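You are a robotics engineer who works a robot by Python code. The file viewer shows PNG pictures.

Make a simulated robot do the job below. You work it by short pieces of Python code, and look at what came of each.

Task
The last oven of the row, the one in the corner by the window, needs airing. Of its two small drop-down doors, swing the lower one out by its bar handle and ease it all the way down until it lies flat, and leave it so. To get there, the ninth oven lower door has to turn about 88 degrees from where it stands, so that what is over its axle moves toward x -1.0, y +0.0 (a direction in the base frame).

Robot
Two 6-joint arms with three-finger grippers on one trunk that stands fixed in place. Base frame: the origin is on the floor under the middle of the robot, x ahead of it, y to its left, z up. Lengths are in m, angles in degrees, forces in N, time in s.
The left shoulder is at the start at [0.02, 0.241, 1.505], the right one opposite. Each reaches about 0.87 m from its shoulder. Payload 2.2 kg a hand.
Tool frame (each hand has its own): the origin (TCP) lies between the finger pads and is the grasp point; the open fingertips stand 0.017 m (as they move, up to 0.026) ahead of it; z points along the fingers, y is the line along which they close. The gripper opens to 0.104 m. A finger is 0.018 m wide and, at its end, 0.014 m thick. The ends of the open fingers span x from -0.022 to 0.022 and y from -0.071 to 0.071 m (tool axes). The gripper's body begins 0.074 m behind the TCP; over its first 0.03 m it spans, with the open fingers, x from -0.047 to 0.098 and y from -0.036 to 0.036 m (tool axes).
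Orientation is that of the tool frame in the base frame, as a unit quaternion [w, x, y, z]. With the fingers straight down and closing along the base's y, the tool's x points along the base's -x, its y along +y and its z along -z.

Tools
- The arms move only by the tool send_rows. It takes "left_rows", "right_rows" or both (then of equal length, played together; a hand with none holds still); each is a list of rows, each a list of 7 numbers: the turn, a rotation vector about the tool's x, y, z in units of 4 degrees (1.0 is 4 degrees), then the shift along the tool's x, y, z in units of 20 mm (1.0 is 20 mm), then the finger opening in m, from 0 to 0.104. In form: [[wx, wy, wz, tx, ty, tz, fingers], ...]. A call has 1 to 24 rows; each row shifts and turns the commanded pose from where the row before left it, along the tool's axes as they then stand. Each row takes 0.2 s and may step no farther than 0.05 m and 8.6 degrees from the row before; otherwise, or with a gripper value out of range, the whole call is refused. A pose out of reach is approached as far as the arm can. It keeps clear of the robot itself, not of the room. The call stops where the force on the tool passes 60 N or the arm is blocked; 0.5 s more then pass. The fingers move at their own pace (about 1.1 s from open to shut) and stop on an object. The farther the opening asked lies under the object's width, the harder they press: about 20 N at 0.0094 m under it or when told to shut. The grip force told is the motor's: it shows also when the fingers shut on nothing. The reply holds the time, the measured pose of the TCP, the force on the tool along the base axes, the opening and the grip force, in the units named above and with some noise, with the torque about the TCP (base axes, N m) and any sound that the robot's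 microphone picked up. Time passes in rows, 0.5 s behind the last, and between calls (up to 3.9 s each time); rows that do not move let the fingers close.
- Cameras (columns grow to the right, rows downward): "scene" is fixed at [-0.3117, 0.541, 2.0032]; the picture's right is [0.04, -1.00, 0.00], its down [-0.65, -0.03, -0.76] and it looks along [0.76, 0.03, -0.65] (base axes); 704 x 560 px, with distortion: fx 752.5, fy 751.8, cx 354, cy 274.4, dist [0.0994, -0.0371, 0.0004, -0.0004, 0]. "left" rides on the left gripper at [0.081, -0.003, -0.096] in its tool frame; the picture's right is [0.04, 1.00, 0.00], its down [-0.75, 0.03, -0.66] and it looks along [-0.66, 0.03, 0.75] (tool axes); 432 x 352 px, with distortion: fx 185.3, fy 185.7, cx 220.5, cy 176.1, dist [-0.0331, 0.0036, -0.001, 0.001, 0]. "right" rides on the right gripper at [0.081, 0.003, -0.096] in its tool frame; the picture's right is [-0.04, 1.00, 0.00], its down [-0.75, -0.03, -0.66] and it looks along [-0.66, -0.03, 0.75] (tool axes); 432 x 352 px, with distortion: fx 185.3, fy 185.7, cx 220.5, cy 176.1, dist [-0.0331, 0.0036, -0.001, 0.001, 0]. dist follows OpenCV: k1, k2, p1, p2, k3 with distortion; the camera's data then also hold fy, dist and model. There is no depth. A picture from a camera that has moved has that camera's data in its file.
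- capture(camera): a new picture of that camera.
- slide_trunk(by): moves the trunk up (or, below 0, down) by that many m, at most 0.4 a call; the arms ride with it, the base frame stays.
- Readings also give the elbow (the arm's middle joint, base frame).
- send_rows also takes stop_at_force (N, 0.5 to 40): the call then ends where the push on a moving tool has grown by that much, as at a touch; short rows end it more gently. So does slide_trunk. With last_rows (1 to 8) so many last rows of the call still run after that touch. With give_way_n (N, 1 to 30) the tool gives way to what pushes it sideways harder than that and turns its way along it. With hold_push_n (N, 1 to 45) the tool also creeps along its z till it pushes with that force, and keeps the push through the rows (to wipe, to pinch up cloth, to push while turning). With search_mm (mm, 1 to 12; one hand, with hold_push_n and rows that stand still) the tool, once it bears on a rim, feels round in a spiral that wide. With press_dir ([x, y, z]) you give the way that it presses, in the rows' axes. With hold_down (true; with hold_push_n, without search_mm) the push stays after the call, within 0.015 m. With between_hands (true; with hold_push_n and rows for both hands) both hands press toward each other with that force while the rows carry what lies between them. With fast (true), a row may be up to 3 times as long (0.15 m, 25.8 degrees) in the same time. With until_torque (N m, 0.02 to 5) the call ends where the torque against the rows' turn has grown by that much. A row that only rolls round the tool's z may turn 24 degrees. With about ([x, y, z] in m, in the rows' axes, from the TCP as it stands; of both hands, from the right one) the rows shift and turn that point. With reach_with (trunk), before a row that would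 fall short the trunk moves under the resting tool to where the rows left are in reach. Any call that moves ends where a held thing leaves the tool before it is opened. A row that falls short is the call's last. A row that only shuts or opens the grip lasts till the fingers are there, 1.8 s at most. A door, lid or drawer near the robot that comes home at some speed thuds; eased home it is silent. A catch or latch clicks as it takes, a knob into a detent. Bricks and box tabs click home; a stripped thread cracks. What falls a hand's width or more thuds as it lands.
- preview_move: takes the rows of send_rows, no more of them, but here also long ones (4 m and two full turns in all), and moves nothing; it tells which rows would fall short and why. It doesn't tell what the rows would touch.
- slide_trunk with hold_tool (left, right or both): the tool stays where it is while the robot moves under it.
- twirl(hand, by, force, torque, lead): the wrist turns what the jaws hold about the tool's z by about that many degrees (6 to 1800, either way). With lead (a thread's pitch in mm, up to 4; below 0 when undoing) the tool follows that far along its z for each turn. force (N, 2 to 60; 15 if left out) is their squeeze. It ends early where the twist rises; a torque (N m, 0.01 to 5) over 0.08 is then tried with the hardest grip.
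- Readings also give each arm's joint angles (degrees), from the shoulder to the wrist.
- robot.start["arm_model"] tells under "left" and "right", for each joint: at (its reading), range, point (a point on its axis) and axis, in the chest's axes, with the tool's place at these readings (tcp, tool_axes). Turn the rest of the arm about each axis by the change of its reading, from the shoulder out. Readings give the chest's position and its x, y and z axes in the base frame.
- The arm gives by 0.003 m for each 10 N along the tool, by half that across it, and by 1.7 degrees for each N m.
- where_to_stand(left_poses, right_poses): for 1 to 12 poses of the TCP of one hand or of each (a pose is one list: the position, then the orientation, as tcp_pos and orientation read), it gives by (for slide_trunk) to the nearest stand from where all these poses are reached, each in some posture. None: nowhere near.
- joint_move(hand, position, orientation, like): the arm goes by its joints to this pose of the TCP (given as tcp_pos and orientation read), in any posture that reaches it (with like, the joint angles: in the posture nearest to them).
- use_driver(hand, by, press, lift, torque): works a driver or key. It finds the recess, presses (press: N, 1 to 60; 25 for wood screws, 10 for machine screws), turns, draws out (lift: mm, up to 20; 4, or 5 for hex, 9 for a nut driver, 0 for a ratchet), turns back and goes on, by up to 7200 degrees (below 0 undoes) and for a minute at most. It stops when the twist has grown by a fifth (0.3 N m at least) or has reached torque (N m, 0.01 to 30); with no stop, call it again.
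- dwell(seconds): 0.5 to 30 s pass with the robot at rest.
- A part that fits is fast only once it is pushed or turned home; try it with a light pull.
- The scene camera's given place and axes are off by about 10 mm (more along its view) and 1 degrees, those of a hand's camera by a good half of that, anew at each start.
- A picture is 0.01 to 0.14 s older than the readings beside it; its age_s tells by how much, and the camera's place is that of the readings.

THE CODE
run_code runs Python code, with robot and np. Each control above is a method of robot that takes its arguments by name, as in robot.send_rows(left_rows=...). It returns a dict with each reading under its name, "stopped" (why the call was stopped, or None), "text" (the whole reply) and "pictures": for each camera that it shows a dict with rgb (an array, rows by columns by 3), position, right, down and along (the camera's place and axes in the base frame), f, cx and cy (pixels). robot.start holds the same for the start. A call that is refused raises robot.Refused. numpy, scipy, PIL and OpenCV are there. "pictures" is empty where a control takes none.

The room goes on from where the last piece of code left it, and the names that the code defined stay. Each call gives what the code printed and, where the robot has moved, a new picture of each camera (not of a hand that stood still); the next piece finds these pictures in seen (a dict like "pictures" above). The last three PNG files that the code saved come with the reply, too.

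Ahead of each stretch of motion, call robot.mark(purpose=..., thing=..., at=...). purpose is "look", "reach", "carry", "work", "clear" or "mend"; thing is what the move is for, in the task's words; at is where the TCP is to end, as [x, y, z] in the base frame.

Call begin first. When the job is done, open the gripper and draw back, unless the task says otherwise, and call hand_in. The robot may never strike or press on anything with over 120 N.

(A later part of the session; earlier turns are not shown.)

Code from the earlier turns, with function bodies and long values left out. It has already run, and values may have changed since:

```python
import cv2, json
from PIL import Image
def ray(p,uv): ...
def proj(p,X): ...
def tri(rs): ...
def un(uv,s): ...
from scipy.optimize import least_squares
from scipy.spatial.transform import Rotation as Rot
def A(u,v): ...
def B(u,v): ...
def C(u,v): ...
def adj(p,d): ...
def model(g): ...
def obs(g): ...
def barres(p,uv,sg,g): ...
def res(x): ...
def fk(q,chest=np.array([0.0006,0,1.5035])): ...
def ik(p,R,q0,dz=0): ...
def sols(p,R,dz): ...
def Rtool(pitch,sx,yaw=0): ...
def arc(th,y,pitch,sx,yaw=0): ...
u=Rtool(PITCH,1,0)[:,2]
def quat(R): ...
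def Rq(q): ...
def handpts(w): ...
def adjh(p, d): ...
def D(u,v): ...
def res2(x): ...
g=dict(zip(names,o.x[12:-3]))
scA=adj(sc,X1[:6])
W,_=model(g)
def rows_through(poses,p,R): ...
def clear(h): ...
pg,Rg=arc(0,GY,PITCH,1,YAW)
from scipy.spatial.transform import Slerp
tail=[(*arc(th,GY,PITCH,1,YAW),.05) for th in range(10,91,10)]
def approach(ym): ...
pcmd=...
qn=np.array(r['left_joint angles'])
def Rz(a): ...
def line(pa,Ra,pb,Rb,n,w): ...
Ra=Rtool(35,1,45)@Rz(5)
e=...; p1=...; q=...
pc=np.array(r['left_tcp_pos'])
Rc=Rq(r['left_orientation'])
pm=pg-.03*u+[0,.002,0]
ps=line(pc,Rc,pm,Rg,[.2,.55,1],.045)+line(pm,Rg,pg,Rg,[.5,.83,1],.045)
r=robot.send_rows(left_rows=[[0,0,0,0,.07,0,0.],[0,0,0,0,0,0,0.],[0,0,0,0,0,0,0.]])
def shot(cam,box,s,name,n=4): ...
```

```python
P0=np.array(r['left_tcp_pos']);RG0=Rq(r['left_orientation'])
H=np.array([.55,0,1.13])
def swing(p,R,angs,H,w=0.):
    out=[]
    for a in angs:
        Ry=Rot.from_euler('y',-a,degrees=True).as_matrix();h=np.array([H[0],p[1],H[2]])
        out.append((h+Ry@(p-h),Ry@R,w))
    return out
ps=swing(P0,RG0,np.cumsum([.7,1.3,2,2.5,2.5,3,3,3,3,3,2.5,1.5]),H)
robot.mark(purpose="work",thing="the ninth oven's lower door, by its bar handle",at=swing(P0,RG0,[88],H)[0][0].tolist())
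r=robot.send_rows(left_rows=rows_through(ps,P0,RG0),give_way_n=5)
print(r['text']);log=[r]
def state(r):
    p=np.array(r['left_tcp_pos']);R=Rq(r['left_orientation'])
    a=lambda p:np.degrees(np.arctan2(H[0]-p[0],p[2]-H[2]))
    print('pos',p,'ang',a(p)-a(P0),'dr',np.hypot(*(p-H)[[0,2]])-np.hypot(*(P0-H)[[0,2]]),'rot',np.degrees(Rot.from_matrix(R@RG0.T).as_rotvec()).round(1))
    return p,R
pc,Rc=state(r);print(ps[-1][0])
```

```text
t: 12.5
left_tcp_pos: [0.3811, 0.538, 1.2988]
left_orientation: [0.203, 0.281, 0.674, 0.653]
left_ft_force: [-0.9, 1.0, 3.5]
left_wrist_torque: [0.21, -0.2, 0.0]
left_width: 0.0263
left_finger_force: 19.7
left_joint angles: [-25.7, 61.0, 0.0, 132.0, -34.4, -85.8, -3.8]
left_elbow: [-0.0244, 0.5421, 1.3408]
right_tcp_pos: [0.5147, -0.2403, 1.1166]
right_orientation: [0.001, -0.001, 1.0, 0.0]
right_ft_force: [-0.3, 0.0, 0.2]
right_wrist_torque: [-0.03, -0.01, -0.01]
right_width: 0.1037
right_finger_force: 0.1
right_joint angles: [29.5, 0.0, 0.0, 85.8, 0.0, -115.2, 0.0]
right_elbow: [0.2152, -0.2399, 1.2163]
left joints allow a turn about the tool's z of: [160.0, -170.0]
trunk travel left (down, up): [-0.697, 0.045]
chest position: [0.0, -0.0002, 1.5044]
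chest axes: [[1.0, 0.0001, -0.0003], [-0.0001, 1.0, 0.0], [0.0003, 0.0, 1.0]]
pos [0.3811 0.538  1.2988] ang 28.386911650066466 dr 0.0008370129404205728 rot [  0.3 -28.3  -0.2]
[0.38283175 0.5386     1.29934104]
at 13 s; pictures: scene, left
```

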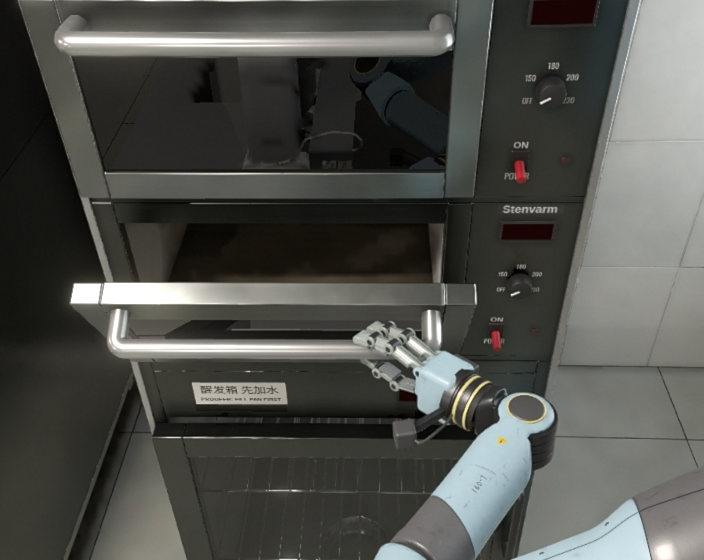

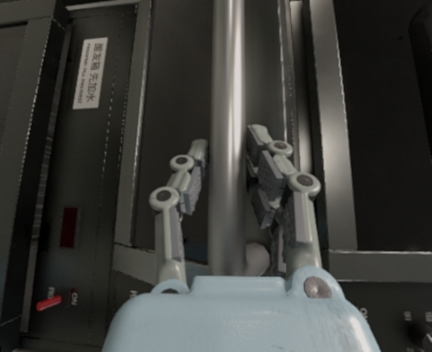

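```python
s28=shot('scene',(40,230,520,450),3,'a.png')
ps=swing(pc,Rc,np.cumsum([1.5,2.5]+[3]*14+[2.5,1.5]),H)
print(robot.preview_move(left_rows=rows_through(ps,pc,Rc))['text'])
robot.mark(purpose="work",thing="the ninth oven's lower door, by its bar handle",at=swing(P0,RG0,[88],H)[0][0].tolist())
r=robot.send_rows(left_rows=rows_through(ps,pc,Rc),give_way_n=5)
print(r['text']);log.append(r)
pc,Rc=state(r);print(ps[-1][0])
s78=shot('scene',(0,300,520,560),3,'b.png')
l78=shot('left',(60,0,340,320),4,'c.png')
```

```text
every row is in reach
t: 16.6
left_tcp_pos: [0.3066, 0.5379, 1.1067]
left_orientation: [0.459, -0.017, 0.53, 0.713]
left_ft_force: [-6.5, 1.1, -0.1]
left_wrist_torque: [-0.01, -0.09, 0.22]
left_width: 0.0259
left_finger_force: 19.5
left_joint angles: [-19.2, 18.3, 0.0, 81.3, -110.2, -75.8, 75.2]
left_elbow: [-0.0589, 0.3497, 1.1862]
right_tcp_pos: [0.5152, -0.2408, 1.1175]
right_orientation: [0.001, -0.001, 1.0, 0.0]
right_ft_force: [0.1, 0.3, -0.3]
right_wrist_torque: [0.0, -0.02, 0.0]
right_width: 0.1037
right_finger_force: 0.2
right_joint angles: [29.5, 0.0, 0.0, 85.8, 0.0, -115.2, 0.0]
right_elbow: [0.2152, -0.2399, 1.2163]
left joints allow a turn about the tool's z of: [240.0, -90.0]
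trunk travel left (down, up): [-0.697, 0.045]
chest position: [-0.0007, 0.0012, 1.5037]
chest axes: [[1.0, -0.0001, -0.0001], [0.0001, 1.0, -0.0004], [0.0001, 0.0004, 1.0]]
pos [0.3066 0.5379 1.1067] ang 78.83804755313415 dr 0.0065597210721509425 rot [  0.8 -77.    0.5]
[0.31212487 0.538      1.10911764]
at 17 s; pictures: scene, left, a.png, b.png, c.png
```

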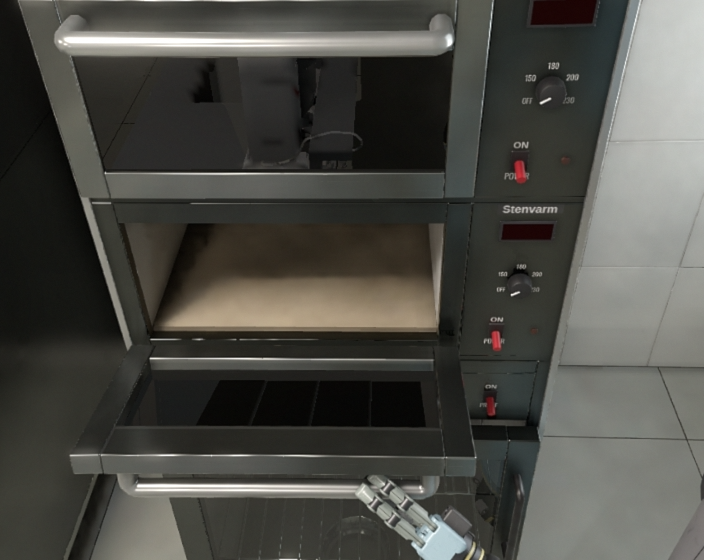

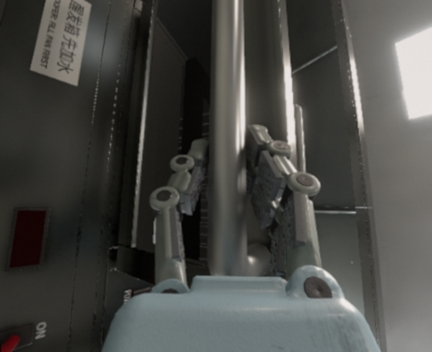

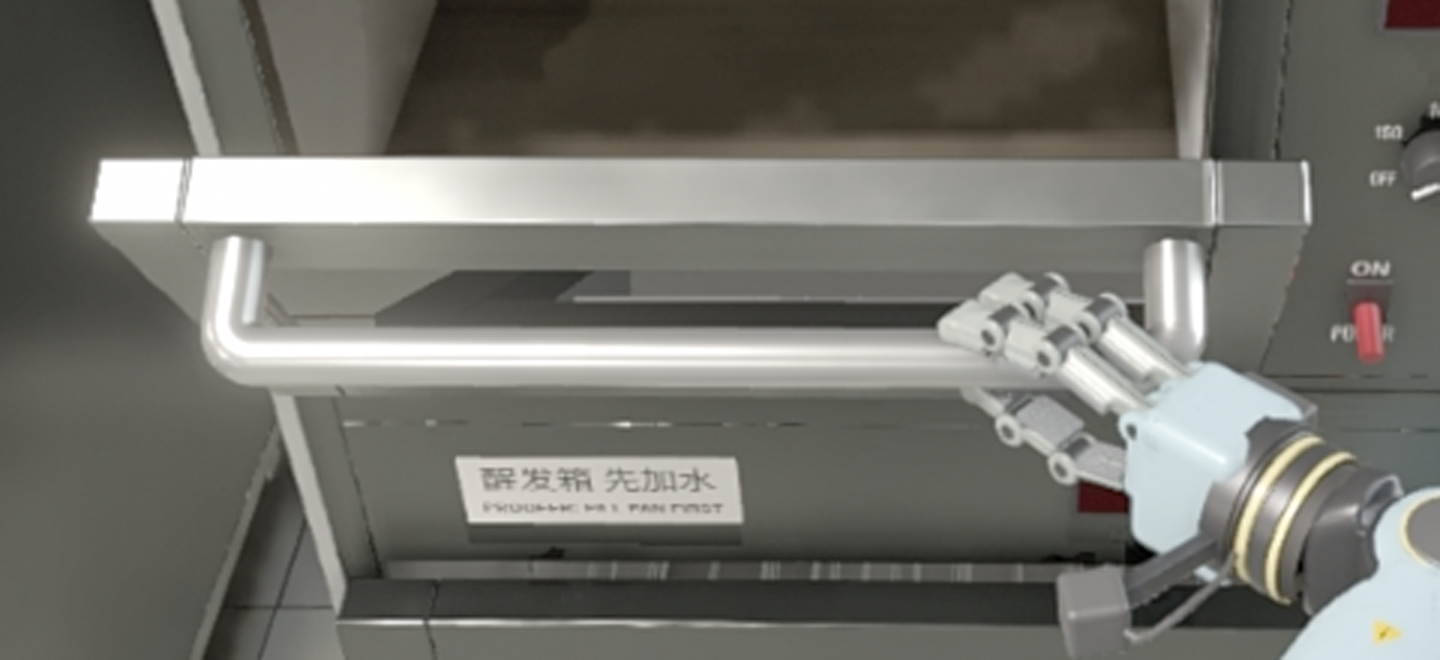

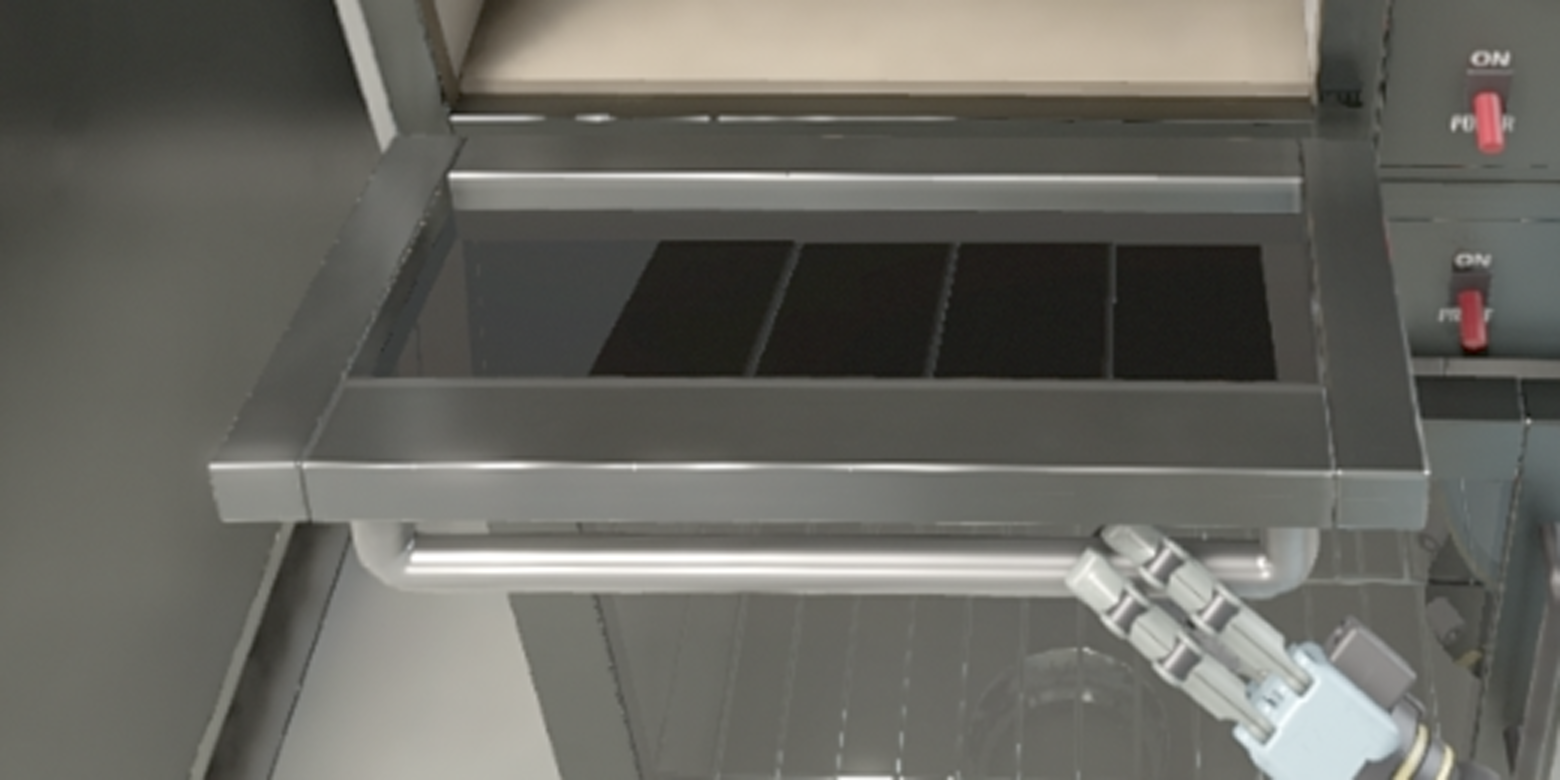

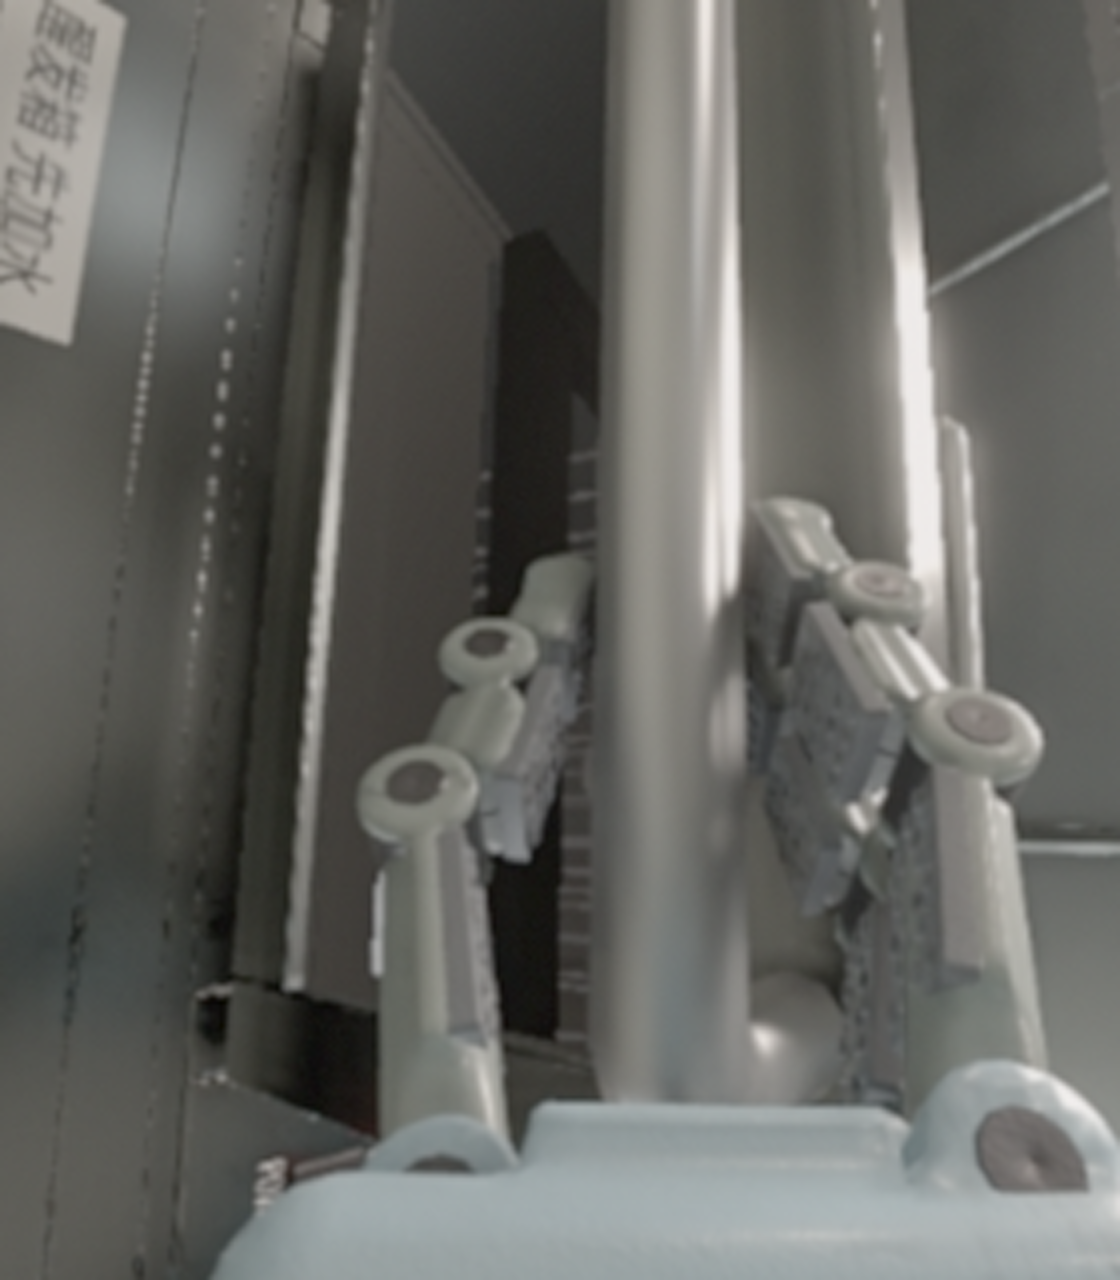

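```python
def E(u,v,o): return np.array(un((u,v),3))+o
corn=lambda:[W(g['xf'],g['yL'],g['zT']),W(g['xf']+g['th'],g['yL'],g['zT']),W(g['xf'],g['yR'],g['zT']),W(g['xf']+g['th'],g['yR'],g['zT']),W(g['xf']+g['th'],g['yL']-g['st'],g['wz']),W(g['xf']+g['th'],g['yR']+g['st'],g['wz'])]
ob28=[E(90,218,(40,230)),E(101,160,(40,230)),E(1310,225,(40,230)),E(1307,163,(40,230))]
ob78=[E(220,521,(0,300)),E(209,465,(0,300)),E(1425,528,(0,300)),E(1427,472,(0,300)),E(448,174,(0,300)),E(1302,180,(0,300))]
def rr(x):
    h=np.array([x[0],0,x[1]]);out=[]
    for a,ob,lr in zip(x[2:],(ob28,ob78),log):
        for X,uv in zip(corn(),ob): out+=list((proj(scA,swing(X,np.eye(3),[a],h)[0][0])[0]-uv)/1.)
        out+=list((swing(P0,RG0,[a],h)[0][0]-lr['left_tcp_pos'])[[0,2]]/.001)
    return np.array(out)
o=least_squares(rr,[.55,1.13,28,77]);print(o.x,o.fun.round(1))
H=np.array([o.x[0],0,o.x[1]]);th_now=o.x[3]
ps=swing(pc,Rc,np.linspace(0,92-th_now,9)[1:],H)
print(robot.preview_move(left_rows=rows_through(ps,pc,Rc))['text'],ps[-1][0])
```

```text
[ 0.54937442  1.12242541 27.45223248 77.93206654] [-0.5  1.1 -0.5 -0.2 -0.2  0.1 -0.2 -0.  -0.2  1.6  0.9 -1.9  0.6 -0.3 -0.7 -0.5 -0.2  0.8  1.1 -0.2  0.1 -0.6 -1.7 -1. ]
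every row is in reach [0.31770365 0.5379     1.04815993]
at 17 s; pictures: scene
```

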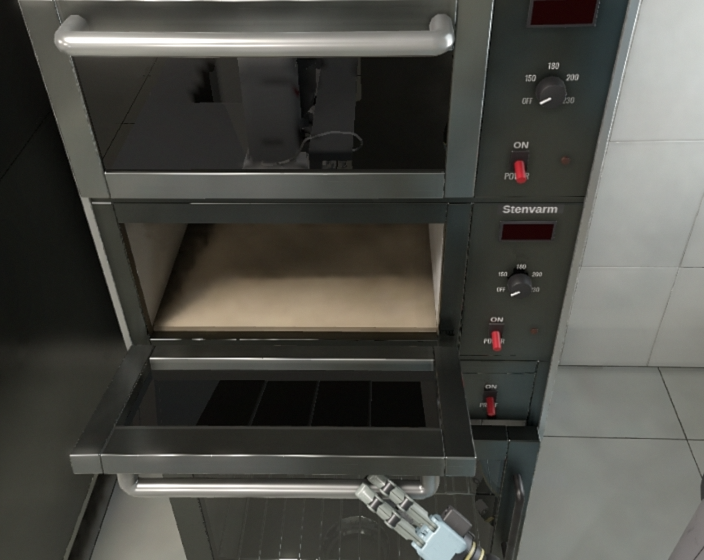

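```python
ps=swing(pc,Rc,np.cumsum([1.1]*7+[.8,.6]+[.5]*8),H)
robot.mark(purpose="work",thing="the ninth oven's lower door, by its bar handle",at=swing(P0,RG0,[88],H)[0][0].tolist())
r=robot.send_rows(left_rows=rows_through(ps,pc,Rc),stop_at_force=7)
print(r['text']);log.append(r)
pc,Rc=state(r)
s88=shot('scene',(0,300,520,560),3,'b.png')
```

```text
t: 20.0
left_tcp_pos: [0.3132, 0.5371, 1.065]
left_orientation: [0.506, -0.081, 0.483, 0.71]
left_ft_force: [-6.3, 2.1, 4.2]
left_wrist_torque: [0.01, -0.06, 0.1]
left_width: 0.0259
left_finger_force: 19.7
left_joint angles: [-7.6, 14.4, 0.0, 58.7, -117.5, -85.8, 94.7]
left_elbow: [0.0058, 0.324, 1.1713]
right_tcp_pos: [0.5149, -0.2406, 1.1169]
right_orientation: [0.001, -0.001, 1.0, 0.0]
right_ft_force: [0.5, 0.0, -0.2]
right_wrist_torque: [-0.01, -0.01, 0.01]
right_width: 0.1037
right_finger_force: 0.1
right_joint angles: [29.5, 0.0, 0.0, 85.8, 0.0, -115.2, 0.0]
right_elbow: [0.2152, -0.2399, 1.2163]
left joints allow a turn about the tool's z of: [260.0, -70.0]
trunk travel left (down, up): [-0.697, 0.045]
chest position: [-0.0011, 0.0009, 1.5037]
chest axes: [[1.0, -0.0001, 0.0001], [0.0001, 1.0, -0.0002], [-0.0001, 0.0002, 1.0]]
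stopped in row 14 (left hand): the force on the tool changed by as much as was asked; the commanded pose now lies on the row's line, as far along as the tool got
pos [0.3132 0.5371 1.065 ] ang 87.68314301886002 dr -0.0019916972283292866 rot [  1.1 -87.6   0.3]
at 20 s; pictures: scene, left, b.png
```

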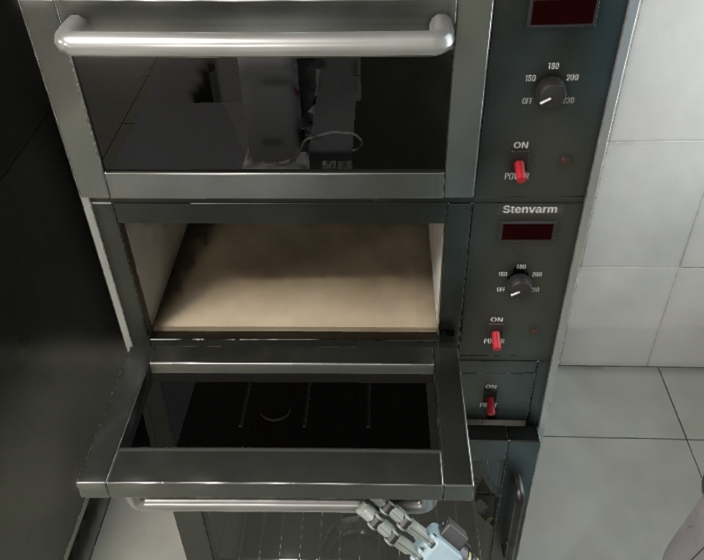

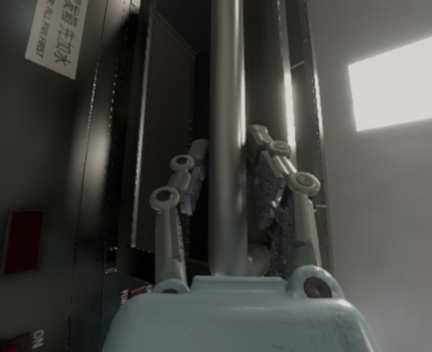

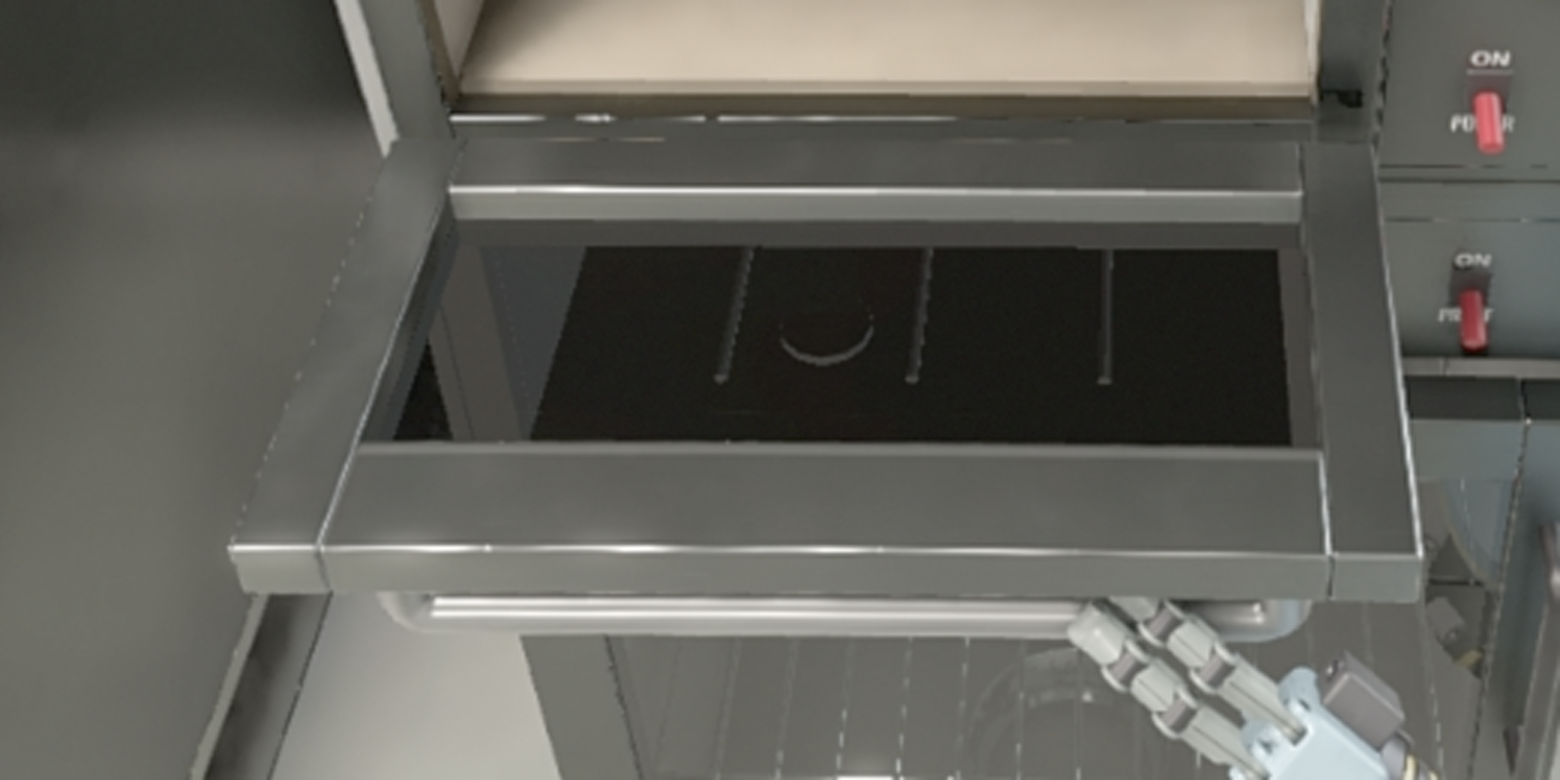

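```python
un_=Rc[:,2].copy();un_[1]=0;un_/=np.linalg.norm(un_)
offs=[(0,0,.046),(.006,0,.046),(.018,0,.046),(.034,0,.046),(.05,.004,.046),(.061,.018,.07),(.066,.04,.104),(.066,.062,.104),(.066,.078,.104),(.066,.085,.104)]
ps=[(pc-a*un_+np.array([-b,-.35*a-.2*b,0]),Rc,w) for a,b,w in offs]
rows=rows_through(ps,pc,Rc)
pv=robot.preview_move(left_rows=rows)['text'];print(pv)
if 'every row' in pv:
    robot.mark(purpose="clear",thing="bar handle of the ninth oven's lower door",at=ps[-1][0].tolist())
    r=robot.send_rows(left_rows=rows);print(r['text'])
    sE=shot('scene',(0,300,520,560),3,'b.png')
```

```text
every row is in reach
t: 23.6
left_tcp_pos: [0.1931, 0.4951, 1.0099]
left_orientation: [0.508, -0.084, 0.486, 0.706]
left_ft_force: [0.7, 0.1, -0.2]
left_wrist_torque: [0.03, 0.04, -0.01]
left_width: 0.1033
left_finger_force: 0.1
left_joint angles: [-17.1, 9.4, 0.0, 53.2, -120.1, -96.5, 106.0]
left_elbow: [-0.0478, 0.2979, 1.1722]
right_tcp_pos: [0.5149, -0.242, 1.1167]
right_orientation: [0.0, -0.001, 1.0, 0.0]
right_ft_force: [-0.8, 0.4, -0.2]
right_wrist_torque: [0.0, 0.02, -0.02]
right_width: 0.1037
right_finger_force: 0.1
right_joint angles: [29.5, 0.0, 0.0, 85.7, 0.0, -115.2, 0.0]
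right_elbow: [0.2152, -0.2399, 1.2163]
left joints allow a turn about the tool's z of: [270.0, -60.0]
trunk travel left (down, up): [-0.697, 0.045]
chest position: [-0.0003, 0.0007, 1.5042]
chest axes: [[1.0, 0.0, -0.0007], [0.0, 1.0, 0.0], [0.0007, 0.0, 1.0]]
at 24 s; pictures: scene, left, b.png
```

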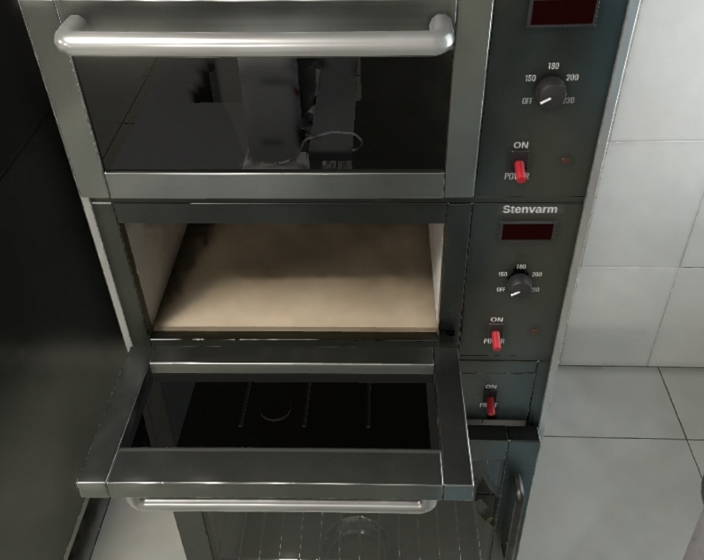

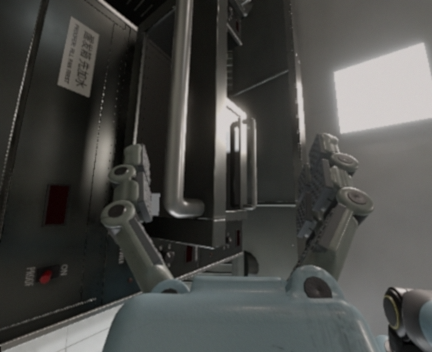

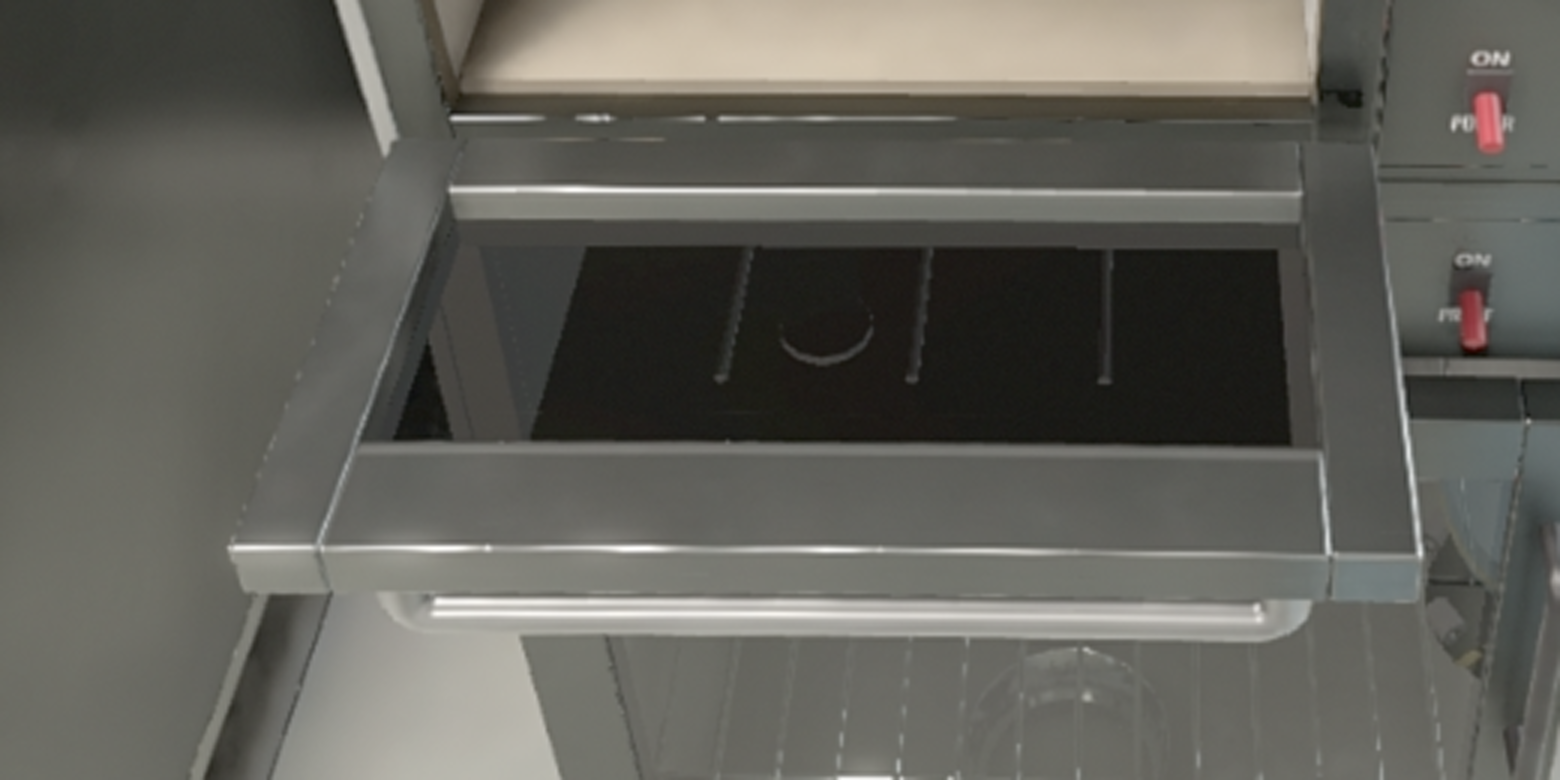

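Request:
hand_in()

```text
Handed in.
```

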